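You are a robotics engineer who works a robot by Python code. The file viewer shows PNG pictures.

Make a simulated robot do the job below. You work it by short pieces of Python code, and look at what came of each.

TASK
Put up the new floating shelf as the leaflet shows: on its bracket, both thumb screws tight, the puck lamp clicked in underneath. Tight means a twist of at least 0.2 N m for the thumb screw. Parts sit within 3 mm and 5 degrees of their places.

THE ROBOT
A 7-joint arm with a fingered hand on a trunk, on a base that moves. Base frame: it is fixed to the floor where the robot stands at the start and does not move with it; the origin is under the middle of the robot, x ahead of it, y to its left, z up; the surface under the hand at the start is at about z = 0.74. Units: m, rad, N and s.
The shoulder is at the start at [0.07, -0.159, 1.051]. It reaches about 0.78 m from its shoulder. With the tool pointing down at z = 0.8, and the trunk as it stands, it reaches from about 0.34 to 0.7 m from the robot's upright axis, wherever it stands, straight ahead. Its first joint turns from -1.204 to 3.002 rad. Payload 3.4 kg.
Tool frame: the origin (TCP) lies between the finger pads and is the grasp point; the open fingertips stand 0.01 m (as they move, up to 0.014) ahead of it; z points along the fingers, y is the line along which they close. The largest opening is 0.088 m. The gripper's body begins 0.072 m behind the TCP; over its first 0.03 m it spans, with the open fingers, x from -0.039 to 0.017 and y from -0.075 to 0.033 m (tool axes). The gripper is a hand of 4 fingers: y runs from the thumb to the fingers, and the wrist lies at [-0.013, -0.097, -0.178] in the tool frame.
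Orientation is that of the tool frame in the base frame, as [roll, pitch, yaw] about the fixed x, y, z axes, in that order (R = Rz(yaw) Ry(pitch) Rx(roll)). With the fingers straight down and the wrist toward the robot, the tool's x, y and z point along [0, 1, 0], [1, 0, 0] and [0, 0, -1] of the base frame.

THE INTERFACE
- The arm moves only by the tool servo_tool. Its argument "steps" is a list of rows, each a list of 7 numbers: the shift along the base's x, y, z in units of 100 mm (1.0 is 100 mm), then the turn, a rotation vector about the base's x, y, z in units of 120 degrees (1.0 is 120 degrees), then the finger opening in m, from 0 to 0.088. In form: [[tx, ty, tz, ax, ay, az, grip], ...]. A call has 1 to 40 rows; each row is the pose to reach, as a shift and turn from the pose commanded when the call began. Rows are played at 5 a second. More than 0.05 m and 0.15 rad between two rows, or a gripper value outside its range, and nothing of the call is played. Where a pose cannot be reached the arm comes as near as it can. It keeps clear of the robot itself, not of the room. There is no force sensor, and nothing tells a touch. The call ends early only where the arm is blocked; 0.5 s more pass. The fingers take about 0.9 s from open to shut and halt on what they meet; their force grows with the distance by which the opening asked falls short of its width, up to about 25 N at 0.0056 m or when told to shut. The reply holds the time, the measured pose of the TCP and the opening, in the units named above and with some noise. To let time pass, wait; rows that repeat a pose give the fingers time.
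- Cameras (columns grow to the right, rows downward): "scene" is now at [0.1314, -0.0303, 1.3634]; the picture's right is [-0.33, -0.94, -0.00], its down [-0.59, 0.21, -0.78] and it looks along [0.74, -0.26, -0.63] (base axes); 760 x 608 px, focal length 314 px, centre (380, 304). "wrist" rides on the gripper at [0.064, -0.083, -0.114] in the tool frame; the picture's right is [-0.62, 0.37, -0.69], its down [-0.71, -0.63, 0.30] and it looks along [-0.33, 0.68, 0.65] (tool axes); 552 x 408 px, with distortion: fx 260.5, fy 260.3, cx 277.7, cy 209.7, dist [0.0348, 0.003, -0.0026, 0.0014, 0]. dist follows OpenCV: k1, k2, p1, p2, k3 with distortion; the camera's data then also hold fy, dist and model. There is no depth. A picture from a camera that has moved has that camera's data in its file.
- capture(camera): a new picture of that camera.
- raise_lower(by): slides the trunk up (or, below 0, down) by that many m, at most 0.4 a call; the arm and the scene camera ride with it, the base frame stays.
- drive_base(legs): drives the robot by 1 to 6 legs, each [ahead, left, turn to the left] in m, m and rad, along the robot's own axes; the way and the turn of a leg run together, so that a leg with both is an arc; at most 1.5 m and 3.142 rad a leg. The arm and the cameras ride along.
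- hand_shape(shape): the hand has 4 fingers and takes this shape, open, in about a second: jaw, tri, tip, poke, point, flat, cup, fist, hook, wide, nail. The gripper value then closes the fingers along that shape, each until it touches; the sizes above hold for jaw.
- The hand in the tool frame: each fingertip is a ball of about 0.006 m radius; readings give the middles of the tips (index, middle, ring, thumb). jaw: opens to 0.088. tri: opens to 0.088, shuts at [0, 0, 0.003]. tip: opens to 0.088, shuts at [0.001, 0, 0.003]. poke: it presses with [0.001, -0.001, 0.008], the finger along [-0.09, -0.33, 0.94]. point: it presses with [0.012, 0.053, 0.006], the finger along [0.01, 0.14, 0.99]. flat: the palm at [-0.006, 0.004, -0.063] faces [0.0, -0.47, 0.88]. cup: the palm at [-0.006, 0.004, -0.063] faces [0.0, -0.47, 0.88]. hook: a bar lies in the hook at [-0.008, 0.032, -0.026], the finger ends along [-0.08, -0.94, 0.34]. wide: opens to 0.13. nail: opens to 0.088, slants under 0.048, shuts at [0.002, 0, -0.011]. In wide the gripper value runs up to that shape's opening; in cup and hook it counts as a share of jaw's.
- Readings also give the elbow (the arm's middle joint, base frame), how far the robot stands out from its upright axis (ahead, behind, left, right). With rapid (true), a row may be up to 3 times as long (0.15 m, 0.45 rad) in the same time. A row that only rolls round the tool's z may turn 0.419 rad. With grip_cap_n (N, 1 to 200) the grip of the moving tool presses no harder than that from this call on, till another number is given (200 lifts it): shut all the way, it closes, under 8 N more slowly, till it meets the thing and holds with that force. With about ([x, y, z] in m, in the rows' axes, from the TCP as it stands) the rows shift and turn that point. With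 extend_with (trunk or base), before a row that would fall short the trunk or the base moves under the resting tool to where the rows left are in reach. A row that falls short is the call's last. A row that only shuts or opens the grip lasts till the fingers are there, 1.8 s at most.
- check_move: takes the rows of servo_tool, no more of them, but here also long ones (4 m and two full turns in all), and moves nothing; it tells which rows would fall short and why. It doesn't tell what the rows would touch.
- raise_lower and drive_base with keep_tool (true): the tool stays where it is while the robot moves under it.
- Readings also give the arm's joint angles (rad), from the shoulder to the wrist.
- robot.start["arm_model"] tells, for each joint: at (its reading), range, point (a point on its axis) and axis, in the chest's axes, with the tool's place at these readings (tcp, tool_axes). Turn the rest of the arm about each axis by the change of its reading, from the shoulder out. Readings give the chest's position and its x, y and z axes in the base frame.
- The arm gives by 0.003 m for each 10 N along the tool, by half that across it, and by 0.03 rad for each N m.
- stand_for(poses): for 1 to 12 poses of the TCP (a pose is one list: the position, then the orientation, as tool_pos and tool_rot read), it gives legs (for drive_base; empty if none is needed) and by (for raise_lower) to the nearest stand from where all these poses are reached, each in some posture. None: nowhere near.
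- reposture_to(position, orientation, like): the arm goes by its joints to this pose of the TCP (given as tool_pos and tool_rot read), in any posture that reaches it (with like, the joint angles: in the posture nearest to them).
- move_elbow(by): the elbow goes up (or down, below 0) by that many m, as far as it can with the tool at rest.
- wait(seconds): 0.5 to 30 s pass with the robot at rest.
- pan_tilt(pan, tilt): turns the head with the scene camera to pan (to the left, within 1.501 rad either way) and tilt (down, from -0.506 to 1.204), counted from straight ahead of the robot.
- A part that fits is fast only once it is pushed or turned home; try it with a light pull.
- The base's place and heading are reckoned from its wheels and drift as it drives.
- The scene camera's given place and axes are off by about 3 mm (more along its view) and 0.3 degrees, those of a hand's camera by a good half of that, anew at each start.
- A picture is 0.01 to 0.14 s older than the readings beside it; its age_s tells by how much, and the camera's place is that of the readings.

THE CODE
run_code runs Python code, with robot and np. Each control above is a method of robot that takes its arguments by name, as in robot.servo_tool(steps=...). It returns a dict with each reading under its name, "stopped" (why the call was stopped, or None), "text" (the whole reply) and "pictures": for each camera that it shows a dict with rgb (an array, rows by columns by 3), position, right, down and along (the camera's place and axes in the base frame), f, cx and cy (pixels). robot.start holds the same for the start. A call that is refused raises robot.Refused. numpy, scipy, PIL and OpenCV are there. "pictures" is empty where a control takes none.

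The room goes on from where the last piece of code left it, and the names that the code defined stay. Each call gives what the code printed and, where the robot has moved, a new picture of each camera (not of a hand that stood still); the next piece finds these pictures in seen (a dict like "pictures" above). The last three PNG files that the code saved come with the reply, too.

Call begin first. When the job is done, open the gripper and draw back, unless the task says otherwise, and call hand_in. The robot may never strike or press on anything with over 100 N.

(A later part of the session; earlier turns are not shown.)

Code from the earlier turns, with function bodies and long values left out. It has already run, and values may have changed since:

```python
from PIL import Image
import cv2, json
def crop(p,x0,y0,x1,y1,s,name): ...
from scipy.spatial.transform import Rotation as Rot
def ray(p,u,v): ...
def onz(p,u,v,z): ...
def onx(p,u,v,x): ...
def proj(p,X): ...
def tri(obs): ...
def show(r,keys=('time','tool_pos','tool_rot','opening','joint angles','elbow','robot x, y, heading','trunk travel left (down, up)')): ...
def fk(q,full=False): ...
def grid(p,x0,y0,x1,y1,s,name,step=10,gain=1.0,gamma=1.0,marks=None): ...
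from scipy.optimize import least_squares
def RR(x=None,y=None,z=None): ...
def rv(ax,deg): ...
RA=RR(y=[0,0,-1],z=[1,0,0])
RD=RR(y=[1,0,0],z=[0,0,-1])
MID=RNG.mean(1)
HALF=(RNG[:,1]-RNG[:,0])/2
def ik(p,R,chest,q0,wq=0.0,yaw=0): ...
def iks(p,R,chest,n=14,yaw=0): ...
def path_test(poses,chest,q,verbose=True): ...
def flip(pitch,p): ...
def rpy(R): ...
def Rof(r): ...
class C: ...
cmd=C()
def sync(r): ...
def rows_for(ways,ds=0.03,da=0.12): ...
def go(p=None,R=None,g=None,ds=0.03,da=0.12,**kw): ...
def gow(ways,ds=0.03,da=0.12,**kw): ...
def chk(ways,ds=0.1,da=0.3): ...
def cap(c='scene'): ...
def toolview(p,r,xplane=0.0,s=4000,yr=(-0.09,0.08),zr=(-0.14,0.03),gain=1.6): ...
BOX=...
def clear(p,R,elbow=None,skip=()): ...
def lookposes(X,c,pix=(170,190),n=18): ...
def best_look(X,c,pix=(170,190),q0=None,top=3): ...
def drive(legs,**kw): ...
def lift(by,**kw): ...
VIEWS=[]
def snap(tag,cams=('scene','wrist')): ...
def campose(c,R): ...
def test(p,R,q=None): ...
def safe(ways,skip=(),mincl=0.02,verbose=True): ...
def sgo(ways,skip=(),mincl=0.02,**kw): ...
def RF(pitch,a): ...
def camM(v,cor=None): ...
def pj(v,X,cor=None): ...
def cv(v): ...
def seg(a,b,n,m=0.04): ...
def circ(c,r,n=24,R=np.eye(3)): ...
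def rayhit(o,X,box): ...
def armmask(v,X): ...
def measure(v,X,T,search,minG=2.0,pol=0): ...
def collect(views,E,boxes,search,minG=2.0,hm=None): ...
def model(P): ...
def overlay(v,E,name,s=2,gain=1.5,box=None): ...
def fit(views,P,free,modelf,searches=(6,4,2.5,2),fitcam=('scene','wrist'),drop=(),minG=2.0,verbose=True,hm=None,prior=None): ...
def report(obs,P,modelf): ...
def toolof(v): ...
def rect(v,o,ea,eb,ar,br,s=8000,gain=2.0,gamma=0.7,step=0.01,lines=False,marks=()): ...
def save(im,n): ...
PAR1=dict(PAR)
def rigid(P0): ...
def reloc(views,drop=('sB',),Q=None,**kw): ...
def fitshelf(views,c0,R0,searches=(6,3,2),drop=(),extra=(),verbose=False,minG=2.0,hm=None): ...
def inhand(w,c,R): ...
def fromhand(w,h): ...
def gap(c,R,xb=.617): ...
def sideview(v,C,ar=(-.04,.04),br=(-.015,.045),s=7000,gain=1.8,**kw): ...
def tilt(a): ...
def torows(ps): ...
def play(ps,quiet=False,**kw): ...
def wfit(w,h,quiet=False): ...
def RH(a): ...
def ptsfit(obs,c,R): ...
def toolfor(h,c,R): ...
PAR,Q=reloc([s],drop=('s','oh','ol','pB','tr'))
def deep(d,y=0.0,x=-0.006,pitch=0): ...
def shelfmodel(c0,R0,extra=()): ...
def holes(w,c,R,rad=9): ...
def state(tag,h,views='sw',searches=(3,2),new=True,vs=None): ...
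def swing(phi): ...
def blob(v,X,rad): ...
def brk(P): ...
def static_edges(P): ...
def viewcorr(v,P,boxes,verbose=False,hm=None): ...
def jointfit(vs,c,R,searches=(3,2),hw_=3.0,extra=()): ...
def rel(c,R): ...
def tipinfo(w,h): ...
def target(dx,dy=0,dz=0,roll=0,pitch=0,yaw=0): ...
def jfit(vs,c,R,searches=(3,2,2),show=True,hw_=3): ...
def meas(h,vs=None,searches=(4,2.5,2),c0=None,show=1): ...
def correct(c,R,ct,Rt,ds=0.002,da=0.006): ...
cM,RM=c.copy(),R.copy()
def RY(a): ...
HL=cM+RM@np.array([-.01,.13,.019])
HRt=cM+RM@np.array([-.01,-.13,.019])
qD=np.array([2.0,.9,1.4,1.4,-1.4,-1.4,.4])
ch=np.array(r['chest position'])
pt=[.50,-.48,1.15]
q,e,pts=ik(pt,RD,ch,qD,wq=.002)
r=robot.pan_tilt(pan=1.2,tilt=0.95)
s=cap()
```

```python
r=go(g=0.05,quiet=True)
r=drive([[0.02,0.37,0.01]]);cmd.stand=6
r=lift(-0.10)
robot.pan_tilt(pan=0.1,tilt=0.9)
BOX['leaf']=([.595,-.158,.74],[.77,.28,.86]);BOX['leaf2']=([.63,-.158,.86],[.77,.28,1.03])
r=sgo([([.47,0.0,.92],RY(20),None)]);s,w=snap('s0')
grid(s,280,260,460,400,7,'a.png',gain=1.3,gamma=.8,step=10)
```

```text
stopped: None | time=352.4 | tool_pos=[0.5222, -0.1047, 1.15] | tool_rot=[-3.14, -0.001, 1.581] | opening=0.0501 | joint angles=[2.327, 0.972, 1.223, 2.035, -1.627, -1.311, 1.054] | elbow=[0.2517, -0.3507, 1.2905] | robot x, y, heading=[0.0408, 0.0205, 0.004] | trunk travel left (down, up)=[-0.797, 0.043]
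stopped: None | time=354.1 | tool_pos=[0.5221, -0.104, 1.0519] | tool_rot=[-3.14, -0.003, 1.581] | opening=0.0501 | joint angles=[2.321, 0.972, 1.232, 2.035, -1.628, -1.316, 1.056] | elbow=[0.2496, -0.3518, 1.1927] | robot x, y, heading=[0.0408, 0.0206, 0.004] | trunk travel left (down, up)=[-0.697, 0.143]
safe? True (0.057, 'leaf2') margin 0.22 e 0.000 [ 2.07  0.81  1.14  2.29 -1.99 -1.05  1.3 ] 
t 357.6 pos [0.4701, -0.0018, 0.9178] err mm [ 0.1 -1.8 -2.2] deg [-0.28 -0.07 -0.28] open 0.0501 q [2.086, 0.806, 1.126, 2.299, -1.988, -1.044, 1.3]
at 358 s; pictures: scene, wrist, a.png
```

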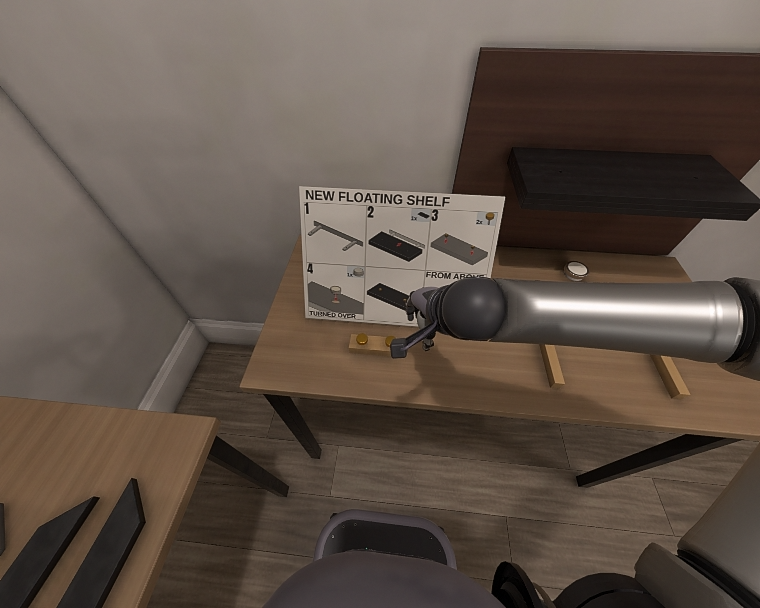

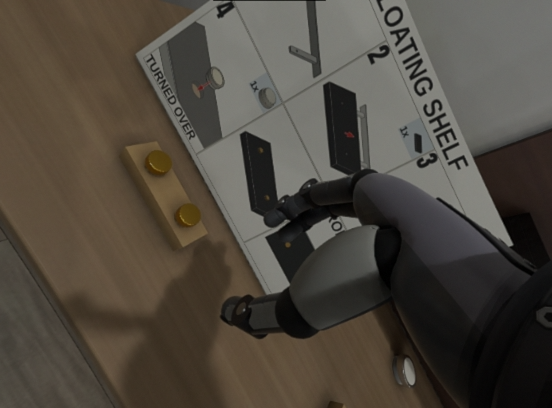

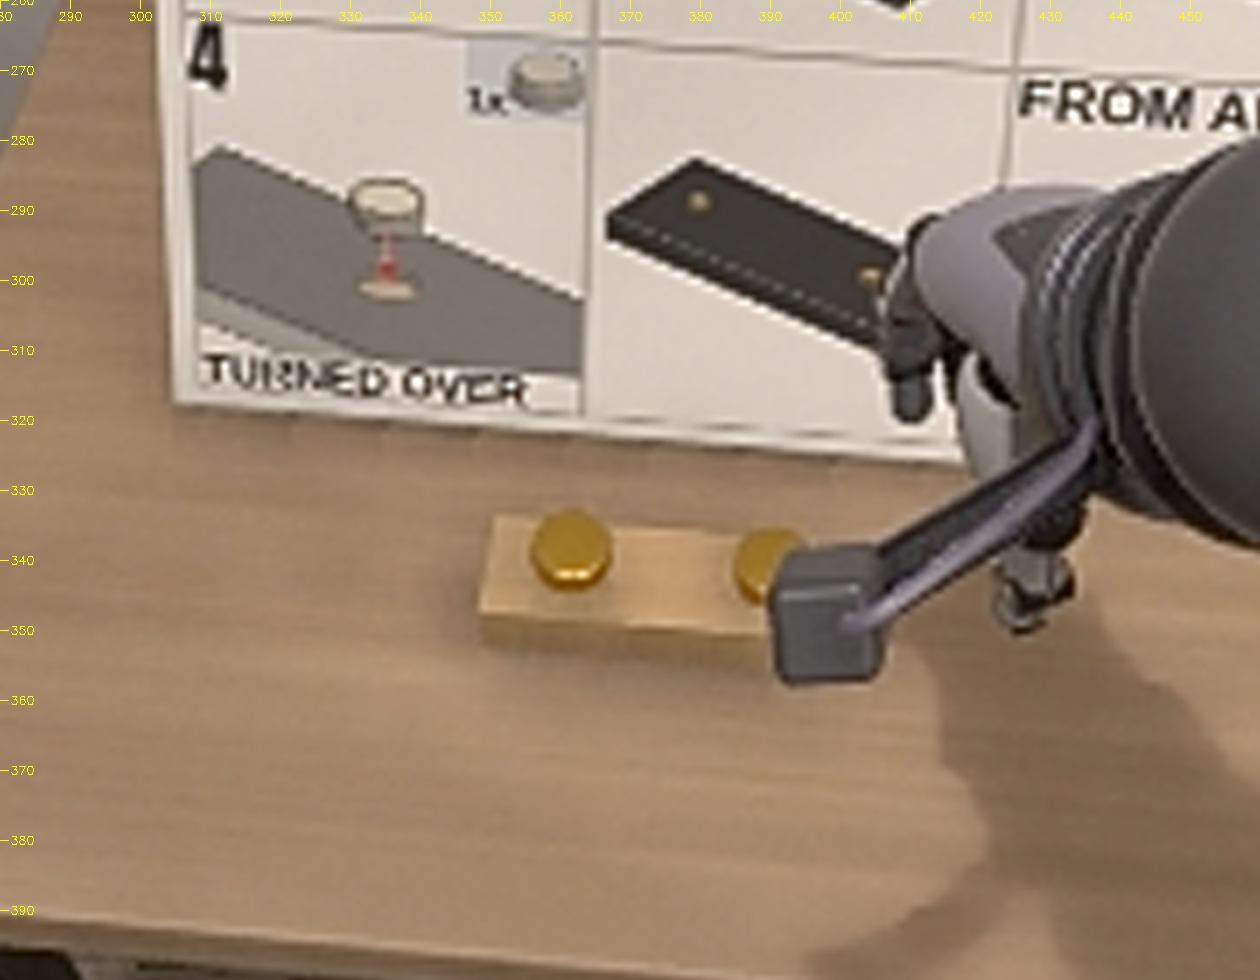

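```python
r=sgo([([.505,0.045,.84],RY(10),None)],skip=('block',));s,w1=snap('s1')
r=sgo([([.51,0.02,.83],RY(70),None)],skip=('block',),mincl=0.01);s,w2=snap('s2')
r=sgo([([.50,0.01,.83],RY(20),None),([.50,0.0,.81],rv([0,1,0],-25)@RY(10),None)],skip=('block',),mincl=0.01);s,w3=snap('s3')
X=np.array([.52,.053,.783])
ims=[sideview(v,np.array([.52,.053,.74]),ar=(-.04,.04),br=(0.0,.07),s=8000) for v in (w1,w2,w3)]
save(np.hstack(ims),'a.png')
Image.fromarray(np.hstack([w1['rgb'],w2['rgb'],w3['rgb']])).save('b.png')
```

```text
safe? True (0.024, 'leaf') margin 0.31 e 0.000 [ 1.97  0.45  0.97  2.07 -2.19 -1.    1.72] 
t 359.6 pos [0.5051, 0.0425, 0.8366] err mm [ 0.1 -2.5 -3.4] deg [-0.19  0.06 -0.08] open 0.0501 q [1.852, 0.513, 1.084, 2.075, -2.229, -1.094, 1.639]
safe? True (0.023, 'leaf') margin 0.44 e 0.000 [ 1.81  0.72  1.06  1.86 -1.33 -0.55 -0.25] 
t 362.5 pos [0.51, 0.0179, 0.8291] err mm [ 0.  -2.1 -0.9] deg [ 0.24  0.22 -0.09] open 0.0501 q [1.859, 0.702, 0.99, 1.862, -1.271, -0.503, -0.281]
safe? True (0.025, 'leaf') margin 0.00 e 0.003 [ 2.16 -0.02  0.4   2.28 -2.86 -1.22  2.74] 
t 366.2 pos [0.5007, -0.0018, 0.8089] err mm [ 0.7 -1.8 -1.1] deg [-0.08 -0.08  0.1 ] open 0.0501 q [2.19, -0.08, 0.368, 2.283, -2.855, -1.206, 2.801]
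elev 61 dist 0.24
elev 56 dist 0.24
elev 41 dist 0.20
at 367 s; pictures: scene, wrist, a.png, b.png
```

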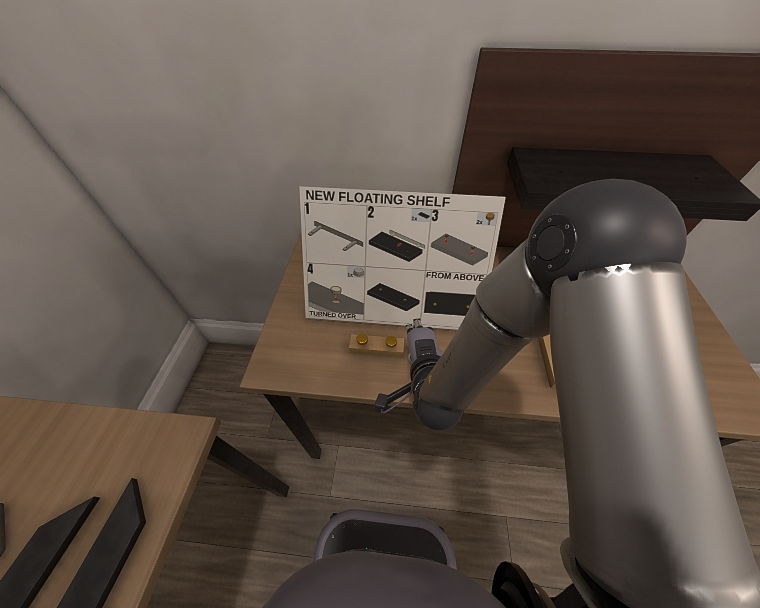

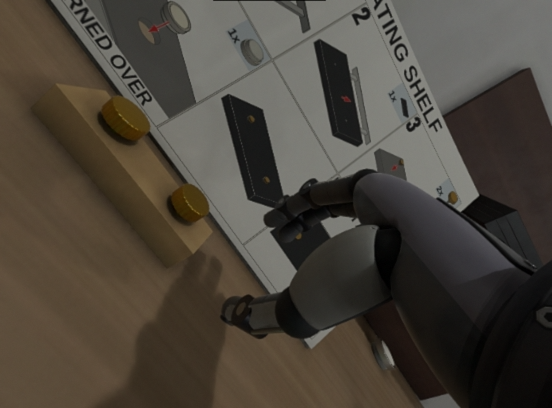

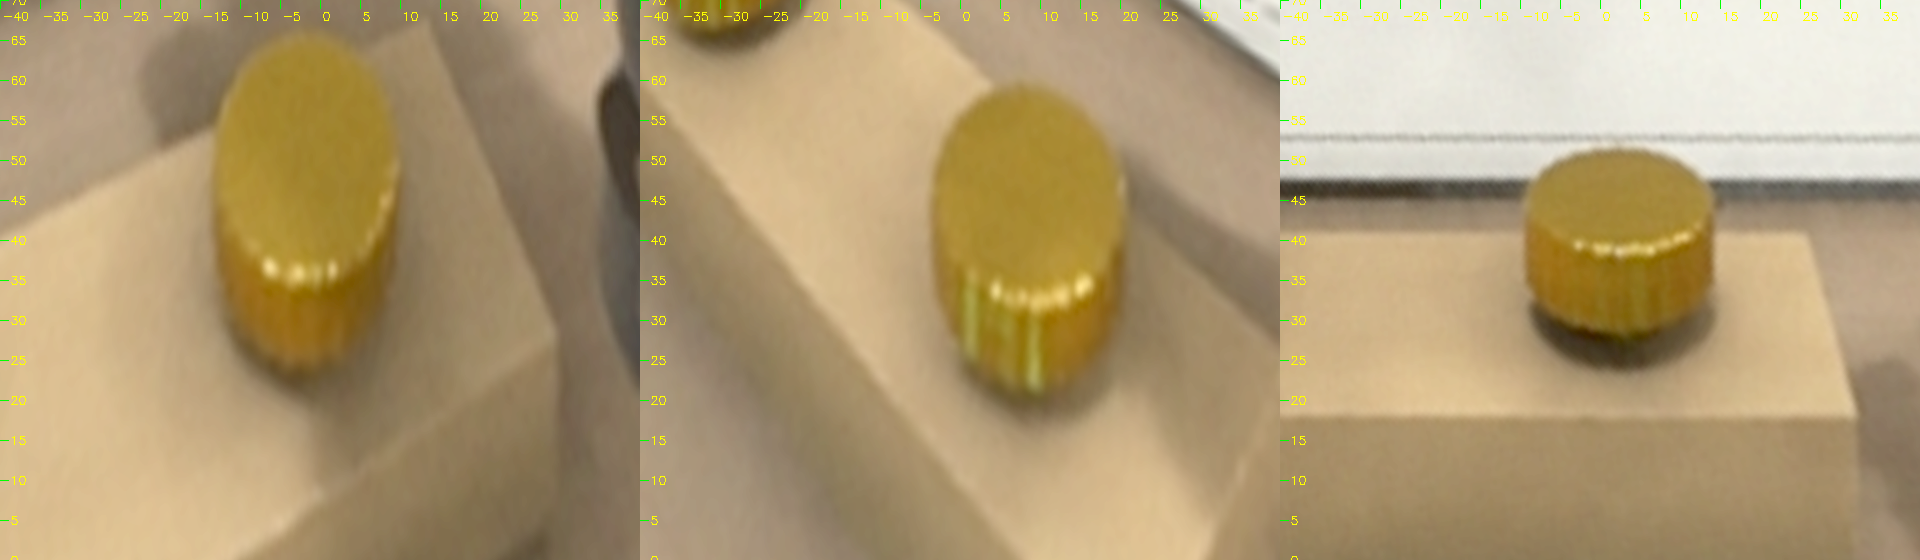

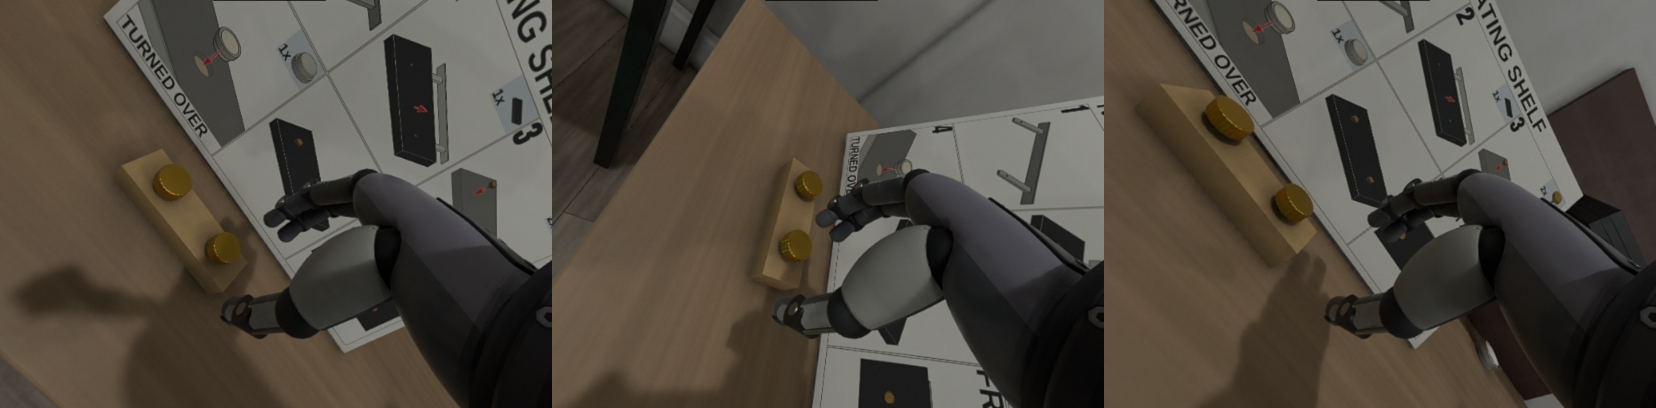

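```python
def brass(v,X,rad=34,thr=0.42,up=4):
    u,vv=pj(v,X)[0];u0,v0=int(u)-rad,int(vv)-rad
    M=np.array([[up,0,-u0*up],[0,up,-v0*up]],float);a=cv2.warpAffine(v['rgb'].astype(np.float32),M,(2*rad*up,2*rad*up),flags=cv2.INTER_LINEAR)
    a=cv2.GaussianBlur(a,(0,0),2);k=(a[...,2]+2)/(a[...,0]+2)
    m=((k<thr)&(a[...,0]>22)).astype(np.uint8);m=cv2.morphologyEx(m,cv2.MORPH_OPEN,np.ones((7,7)))
    n,lab,st,ce=cv2.connectedComponentsWithStats(m)
    if n<2: return None
    i=1+np.argmin(np.linalg.norm(ce[1:]-rad*up,axis=1)-np.sqrt(st[1:,4]));yy,xx=np.nonzero(lab==i)
    brass.k=k;brass.m=(lab==i);brass.a=a
    return cv2.convexHull(np.stack([xx/up+u0,yy/up+v0],1).astype(np.float32))[:,0]
DIRS=np.stack([np.cos(np.linspace(0,2*np.pi,32,endpoint=False)),np.sin(np.linspace(0,2*np.pi,32,endpoint=False))],1)
def headpts(top,ax,r,h):
    ax=ax/np.linalg.norm(ax);Rr=Rot.align_vectors([ax],[[0,0,1]])[0].as_matrix()
    return np.vstack([circ(top,r-.0007,48,Rr),circ(top-ax*.0008,r,48,Rr),circ(top-ax*(h-.0008),r,48,Rr),circ(top-ax*h,r-.0007,48,Rr)])
def fithead(vs,X0,free_size=True,r=.012,h=.011,thr=.3):
    H=[(v,(brass(v,X0-[0,0,.005],thr=thr)@DIRS.T).max(0)) for v in vs]
    def f(x):
        pts=headpts(x[:3],np.array([x[3],x[4],1]),x[5],x[6])
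        return np.concatenate([(pj(v,pts)@DIRS.T).max(0)-sp for v,sp in H]+[x[3:5]/.03,(x[5:]-[r,h])/(.01 if free_size else 1e-5)])
    so=least_squares(f,np.r_[X0,0,0,r,h],loss='soft_l1',f_scale=.5,x_scale=1e-3);print(so.x.round(4),'med %.2f'%np.median(abs(so.fun)));return so.x
brass(w3,np.array([.526,.05,.78]),thr=.3);save(np.hstack([np.clip(brass.a*2,0,255),np.repeat(np.clip(brass.k*300,0,255)[...,None],3,2),np.repeat(brass.m[...,None]*255,3,2)]).astype(np.uint8),'a.png')
xs=fithead([w1,w2,w3],np.array([.526,.05,.786]));xs2=fithead([w1,w2,w3],np.array([.525,.11,.786]))
```

```text
[ 0.5306  0.0509  0.7779  0.0006 -0.0026  0.0119  0.0105] med 0.39
[ 0.5298  0.1149  0.7775  0.0079 -0.0157  0.0119  0.0101] med 0.38
at 367 s; pictures: a.png
```

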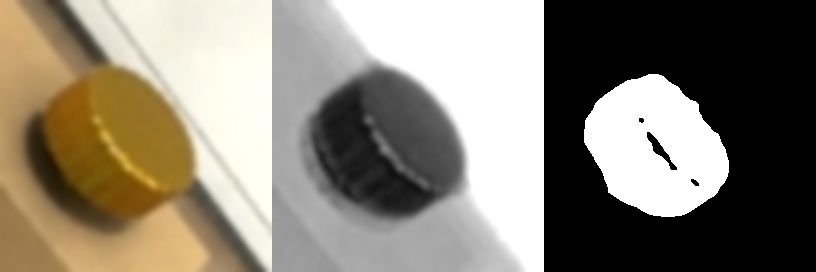

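```python
xs=fithead([w1,w2,w3],xs[:3],thr=.36);xs2=fithead([w1,w2,w3],xs2[:3],thr=.36)
top=xs[:3].copy();Rg=RY(10)
r=sgo([([.50,0.01,.83],RY(20),None),(top+[0,0,.035],Rg,0.044)],skip=('block',),mincl=-0.01,ds=0.02);w=snap('s4',('wrist',));print(toolof(w)[0]-cmd.p)
x4=fithead([w,w2,w3],top,thr=.36)
cmd.p=cmd.p+(toolof(w)[0]-cmd.p)*0.7
r=go(top+[0,0,.012],ds=0.005);w=snap('s5',('wrist',));print(toolof(w)[0]-cmd.p)
x5=fithead([w,w2,w3],top,thr=.36)
grid(w,180,170,340,340,6,'a.png',gain=2,gamma=.7,step=20,marks=pj(w,headpts(top,np.array([0,0,1.]),.012,.011)[::4]))
```

```text
[ 0.5305  0.0508  0.7785 -0.0028 -0.0047  0.0122  0.0112] med 0.37
[ 0.5297  0.1149  0.7787  0.0051 -0.0105  0.0121  0.0115] med 0.41
safe? True (-0.005, 'leaf') margin 0.16 e 0.001 [ 1.9   0.39  0.93  1.94 -2.22 -0.93  1.71] 
t 368.9 pos [0.5296, 0.0495, 0.81] err mm [-0.9 -1.3 -3.5] deg [-0.15  0.18  0.21] open 0.0439 q [2.314, -0.131, 0.431, 1.941, -2.257, -0.412, 2.334]
[ 0.0011 -0.0006 -0.0019]
[ 0.5305  0.0506  0.7792 -0.0081  0.0033  0.0122  0.0117] med 0.35
t 370.8 pos [0.5301, 0.0502, 0.79] err mm [-0.4 -0.6 -0.5] deg [-0.13  0.07  0.21] open 0.0439 q [2.232, -0.112, 0.44, 1.915, -2.318, -0.466, 2.353]
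[-0.     -0.0002  0.0002]
[ 0.5303  0.0506  0.7792 -0.0044 -0.0011  0.0123  0.0116] med 0.48
at 371 s; pictures: scene, wrist, a.png
```

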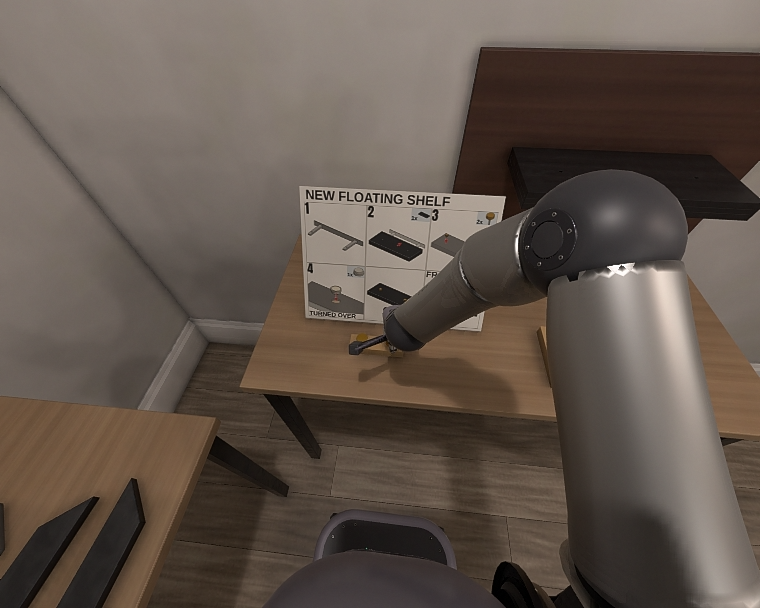

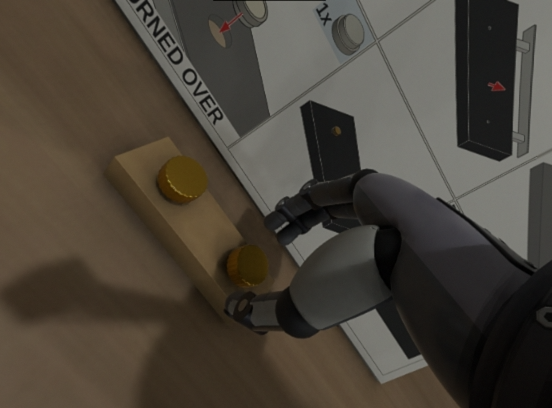

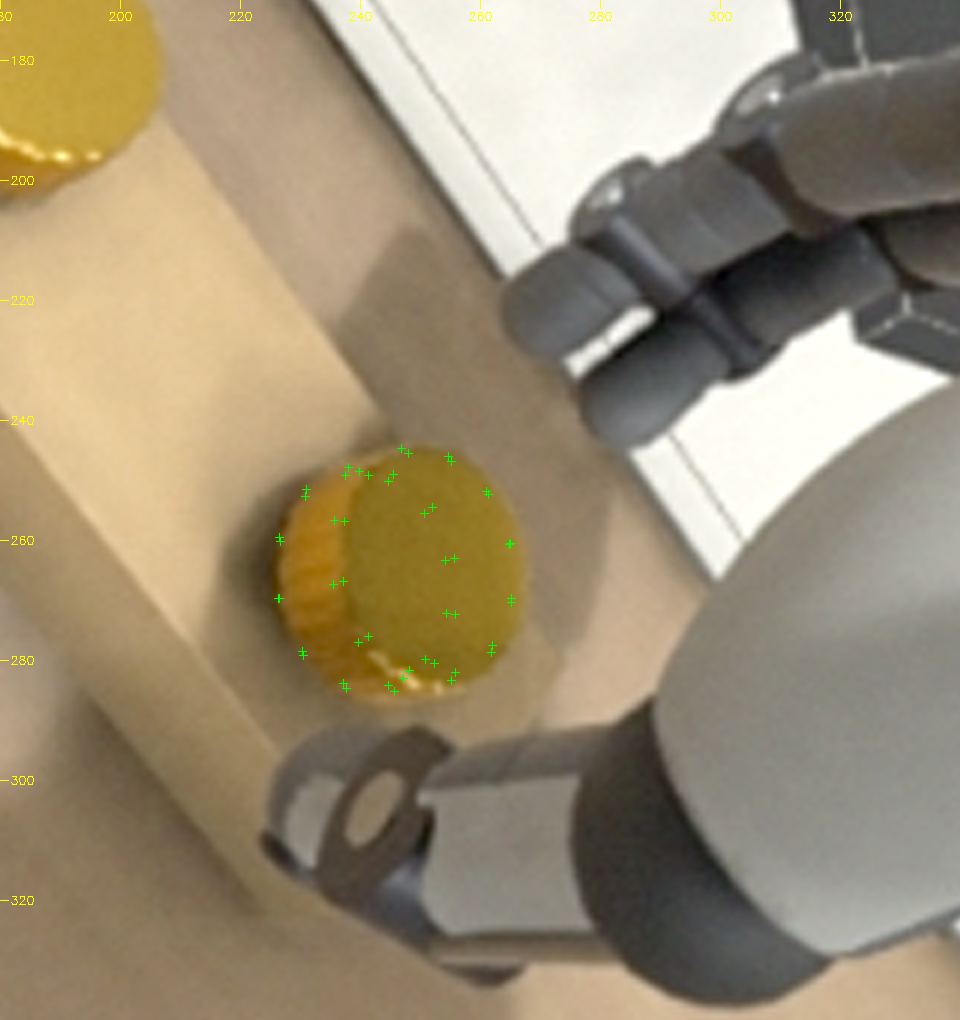

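```python
top=np.array([.5303,.0506,.7793])
r=go(top+Rg@np.array([0,-.0005,0])+[0,0,-.002],ds=0.003,g=0.036);w=snap('s6',('wrist',));print(toolof(w)[0]-cmd.p)
r=go(g=0.028,quiet=True);r=go(g=0.0,grip_cap_n=10,quiet=True);r=go(g=0.0);print(r['fingertips']);w6=snap('s7',('wrist',))
r=go(cmd.p+[0,0,.012],ds=0.002);w7=snap('s8',('wrist',))
r=go(cmd.p+[0,0,.03],ds=0.004);print(r['fingertips']);s,w8=snap('s9')
def zoomw(w,box=(200,200,310,320),s=5,gain=2,marks=None):
    grid(w,*box,s,'t.png',gain=gain,gamma=.7,step=20,marks=marks);return np.array(Image.open('t.png'))
save(np.hstack([zoomw(v) for v in (w6,w7,w8)]),'a.png');import os;os.remove('t.png')
```

```text
t 372.6 pos [0.5284, 0.0491, 0.7779] err mm [-1.4 -1.4  0.6] deg [-0.13  0.07  0.21] open 0.0363 q [2.185, -0.101, 0.443, 1.902, -2.354, -0.496, 2.365]
[ 0.0015 -0.0005  0.0002]
t 376.0 pos [0.53, 0.0488, 0.7768] err mm [ 0.2 -1.7 -0.5] deg [-0.13  0.07  0.21] open 0.0179 q [2.182, -0.099, 0.442, 1.899, -2.356, -0.496, 2.365]
[[0.0085, 0.0141, 0.0033], [-0.0083, 0.014, 0.0033], [-0.0207, -0.0064, -0.0518], [-0.0001, -0.0161, 0.0017]]
t 378.2 pos [0.5307, 0.0496, 0.7892] err mm [ 0.9 -0.9 -0.1] deg [-0.13  0.07  0.21] open 0.0166 q [2.227, -0.103, 0.445, 1.915, -2.316, -0.473, 2.342]
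t 380.7 pos [0.5283, 0.0503, 0.8191] err mm [-1.5 -0.2 -0.2] deg [-0.13  0.07  0.21] open 0.0168 q [2.337, -0.129, 0.436, 1.95, -2.229, -0.405, 2.311]
[[0.0077, 0.0142, 0.0025], [-0.0083, 0.014, 0.0033], [-0.0206, -0.0047, -0.0554], [-0.0013, -0.0152, 0.0039]]
at 381 s; pictures: scene, wrist, a.png
```

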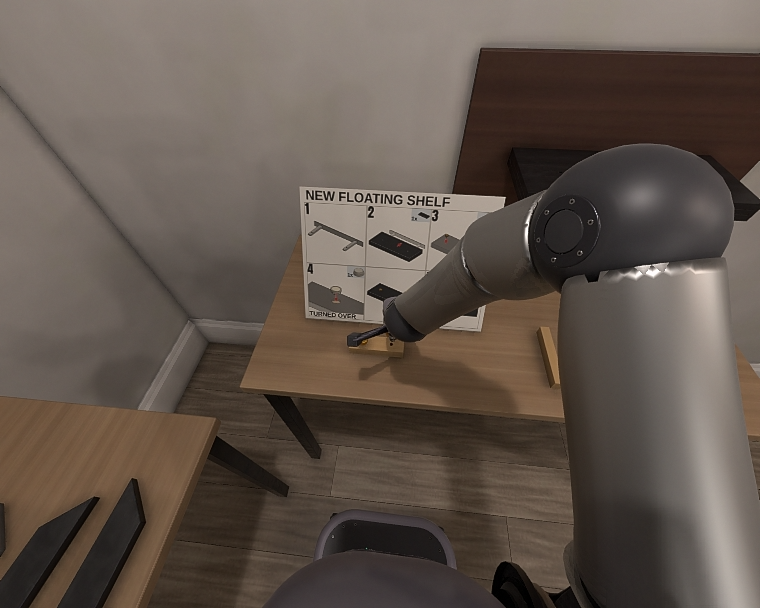

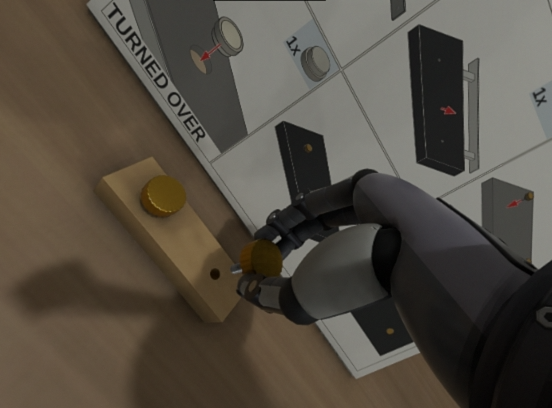

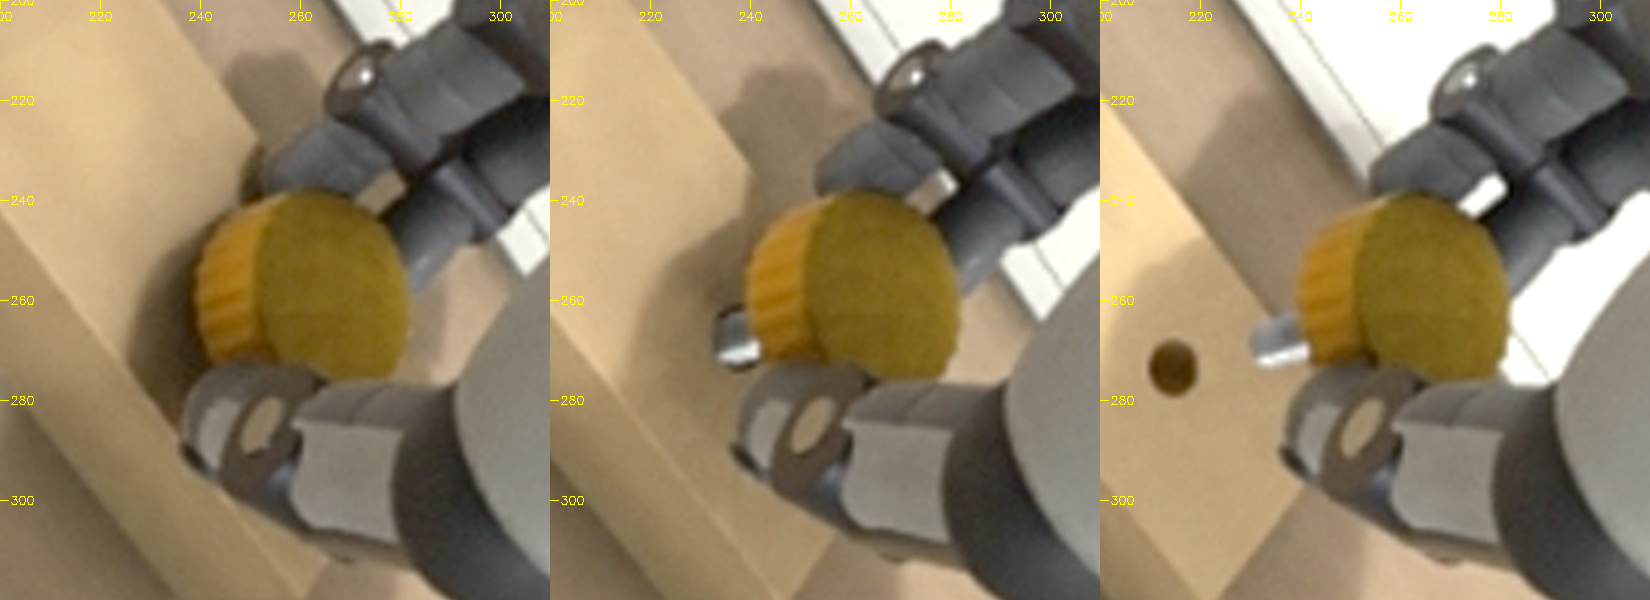

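```python
r=sgo([([.48,0.0,.90],RY(30),None),([.46,-0.05,1.05],RY(50),None),([.46,-0.06,1.25],RY(60),None)],skip=('block',),mincl=-.01,ds=0.02)
robot.pan_tilt(pan=-0.2,tilt=0.4);s,w=snap('s10');p,Rt=toolof(w)
im=sideview(s,p,ar=(-.04,.04),br=(-.045,.025),s=9000,gain=1.6)
save(im,'a.png')
# shelf hole size from an earlier wrist picture
v=[v for v in VIEWS if v['tag']=='k3' and v['cam']=='wrist'][0];s_=[v for v in VIEWS if v['tag']=='k3' and v['cam']=='scene'][0]
c_=np.array([.5959,-.4188,.8615]);R_=Rot.from_euler('xyz',[-137.48,88.49,-136.77],degrees=True).as_matrix()
save(rect(v,c_+R_@np.array([-.01,-.13,.019]),R_[:,0],R_[:,1],(-.015,.015),(-.015,.015),s=15000,gain=4,step=.002),'b.png')
```

```text
safe? True (0.019, 'leaf') margin 0.27 e 0.000 [ 2.45  0.77  1.53  1.43 -0.83 -1.55 -0.16] 
t 387.8 pos [0.4597, -0.061, 1.2503] err mm [-0.3 -1.   0.3] deg [ 0.1  -0.12  0.12] open 0.0163 q [2.585, 0.749, 1.326, 1.424, -0.714, -1.487, -0.222]
elev 29 dist 0.32
at 390 s; pictures: scene, wrist, a.png, b.png
```

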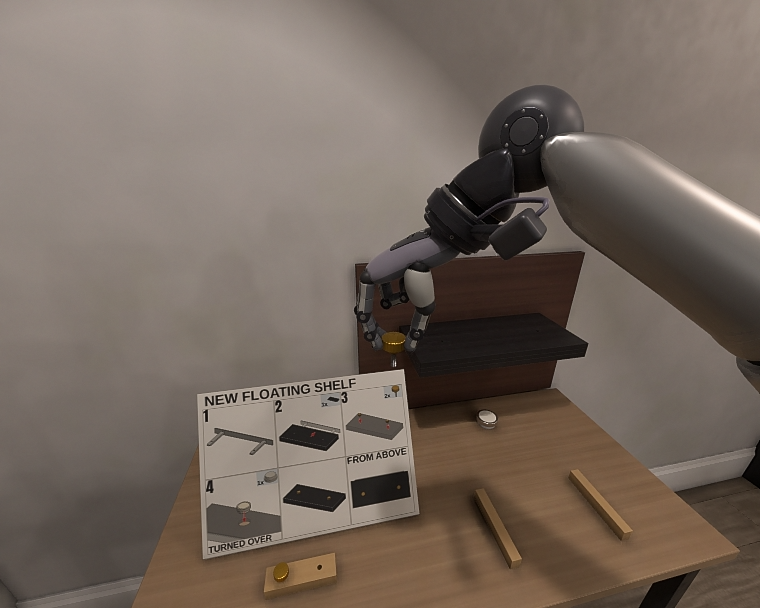

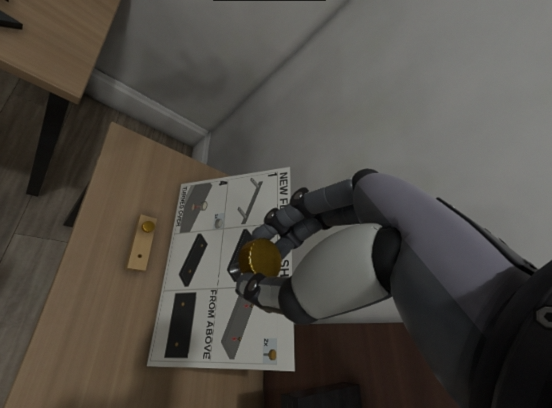

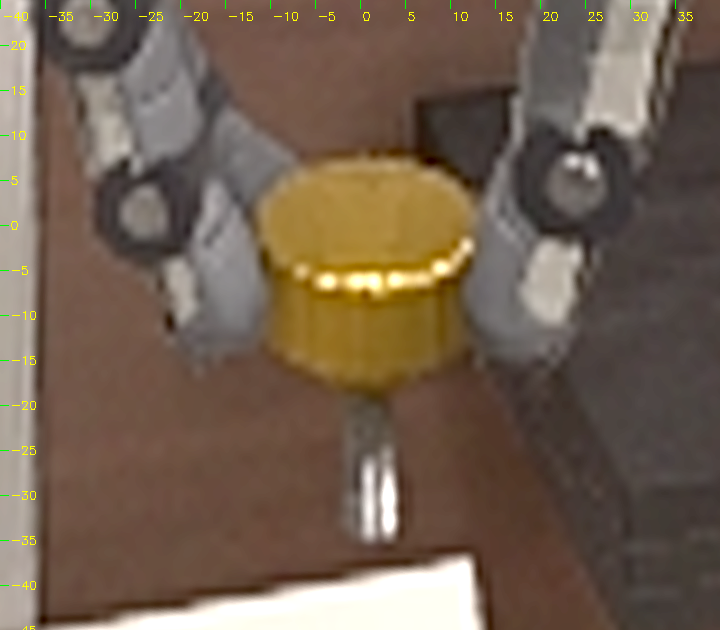

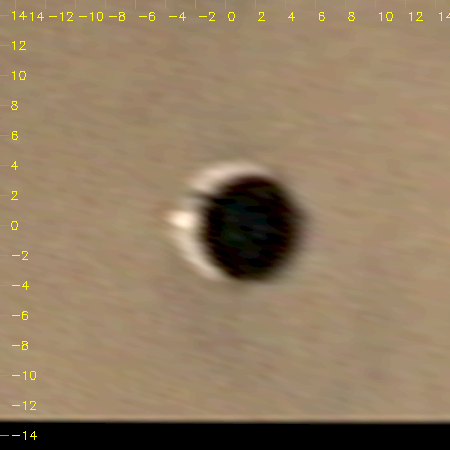

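```python
SR,SHh,SL=.012,.011,.0225
def screwpts(top,ax):
    ax=ax/np.linalg.norm(ax);Rr=Rot.align_vectors([ax],[[0,0,1]])[0].as_matrix()
    return dict(top=circ(top,SR-.0004,36,Rr),bot=circ(top-ax*SHh,SR-.0004,36,Rr),tip=circ(top-ax*(SHh+SL-.0005),.003,12,Rr))
def sc_world(w,sh):
    p,Rt=toolof(w);return p+Rt@sh[0],Rt@sh[1]
def showscrew(w,sh,box=(200,210,300,300),s=8,gain=2,extra=None):
    P_=screwpts(*sc_world(w,sh));m=[pj(w,P_['top'][::2]),pj(w,P_['bot'][::2]),pj(w,P_['tip'])]
    if extra is not None: m.append(pj(w,extra))
    grid(w,*box,s,'/tmp/t.png',gain=gain,gamma=.7,step=10,marks=np.vstack(m));return np.array(Image.open('/tmp/t.png'))
p7,R7=toolof(w6);sh=(R7.T@(top-p7),R7.T@np.array([0,0,1.]));print(sh)
sh0=(np.array([0,0.0,-.001]),np.array([0,0,-1.]))
save(np.hstack([showscrew(w8,sh0),showscrew(w,sh0)]),'a.png')
```

```text
(array([ 0.0008, -0.001 , -0.002 ]), array([-0.0006, -0.0042, -1.    ]))
at 390 s; pictures: t.png, a.png
```

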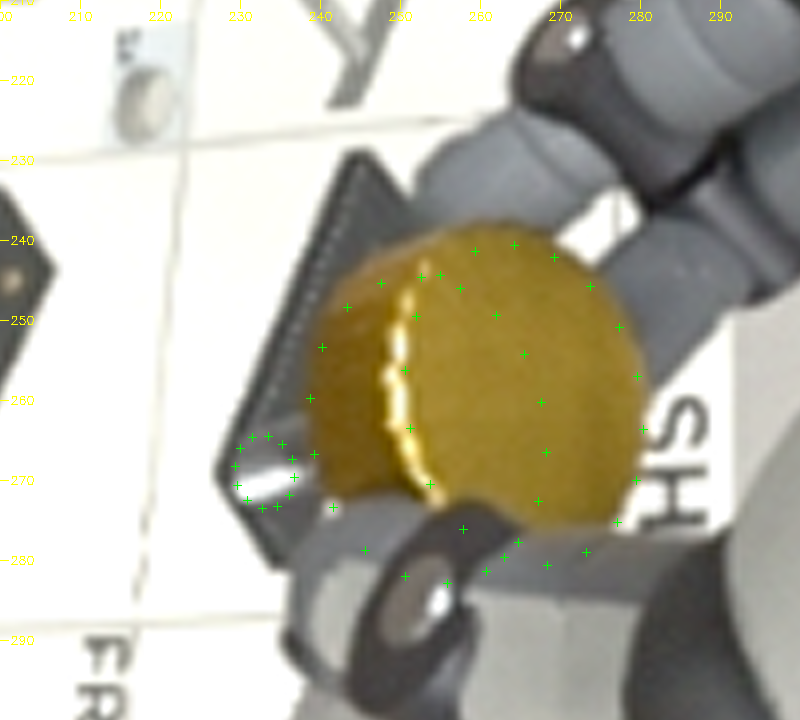

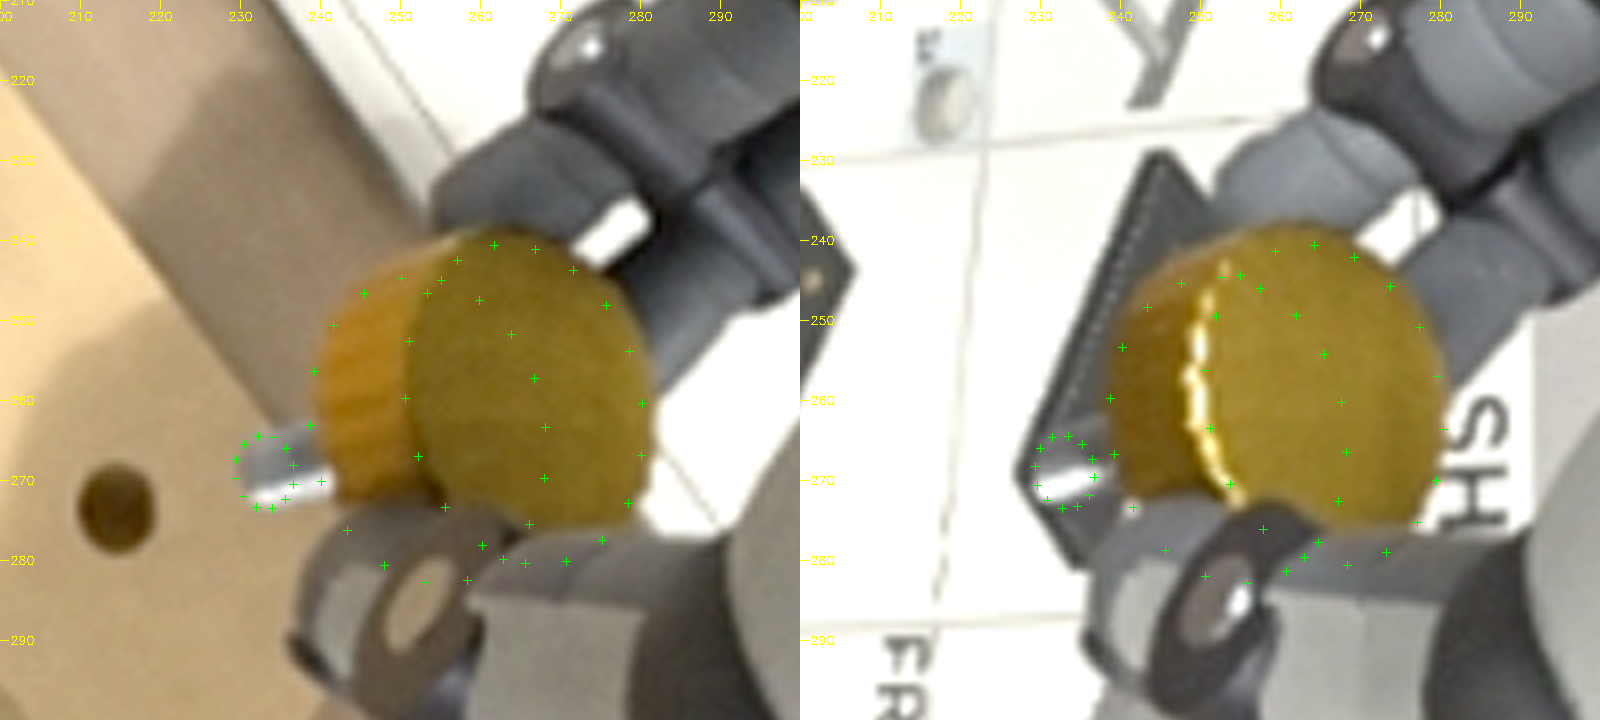

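```python
r=sgo([([.49,-0.09,1.10],RY(45),None)])
r=lift(0.135)
r=drive([[0.0,-0.12,0],[0.21,0,0]]);cmd.stand=7
robot.pan_tilt(pan=-0.35,tilt=0.8)
s,w=snap('t0')
# fixed model, now with the shelf on its rods
oo,Rb_=brk(PAR);SHB=(Rb_.T@(cM-oo),Rb_.T@RM);SHB=(np.array([-.093,-.0003,-.0004]),np.eye(3))
def shelfpose(P):
    o,Rb=brk(P);return o+Rb@SHB[0],Rb@SHB[1]
def model2(P):
    E,B=model(P);E={k:E[k] for k in('pL','pR','pB','tfront','tright')};c,R=shelfpose(P)
    E2,B2=shelfmodel(c,R)(dict(x=0,y=0,z=0,a=0,b=0,c=0));E.update(E2);return E,[B[1]]+B2
def reloc2(views,Q=None,**kw):
    m0=rigid(PAR1)
    def m(Q): m0(Q);return model2(m0.P)
    Q,obs=fit(views,Q or dict(dx=0,dy=0,dz=0,dpsi=0),['dx','dy','dz','dpsi'],m,fitcam=(),searches=(6,4,2.5),minG=1.5,**kw);m0(Q);return m0.P,Q
PAR,Q=reloc2([s],Q)
overlay(s,model2(PAR)[0],'a.png',s=2)
```

```text
safe? True (0.107, 'leaf2') margin 0.54 e 0.000 [ 2.23  1.06  1.47  1.9  -1.18 -1.26  0.12] 
t 391.4 pos [0.4886, -0.0908, 1.1002] err mm [-1.4 -0.8  0.2] deg [ 0.06 -0.06  0.1 ] open 0.0158 q [2.499, 1.028, 1.136, 1.908, -1.052, -1.14, 0.058]
stopped: None | time=393.6 | tool_pos=[0.4874, -0.0911, 1.2337] | tool_rot=[3.14, 0.0, 2.358] | opening=0.0152 | joint angles=[2.496, 1.031, 1.14, 1.909, -1.056, -1.141, 0.058] | elbow=[0.2192, -0.361, 1.3324] | robot x, y, heading=[0.0408, 0.0206, 0.004] | trunk travel left (down, up)=[-0.832, 0.008]
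stopped: None | time=396.5 | tool_pos=[0.7057, -0.2139, 1.2339] | tool_rot=[3.14, 0.0, 2.358] | opening=0.0152 | joint angles=[2.498, 1.03, 1.141, 1.908, -1.054, -1.141, 0.058] | elbow=[0.4394, -0.4811, 1.3343] | robot x, y, heading=[0.2543, -0.1001, 0.002] | trunk travel left (down, up)=[-0.832, 0.008]
search 6 n 285 med|r| 0.283
search 4 n 251 med|r| 0.218
search 2.5 n 248 med|r| 0.185
{'dx': (0.004, 0.0002), 'dy': (-0.0068, 0.0002), 'dz': (0.0001, 0.0002), 'dpsi': (-0.0025, 0.0006)}
at 398 s; pictures: scene, wrist, a.png
```

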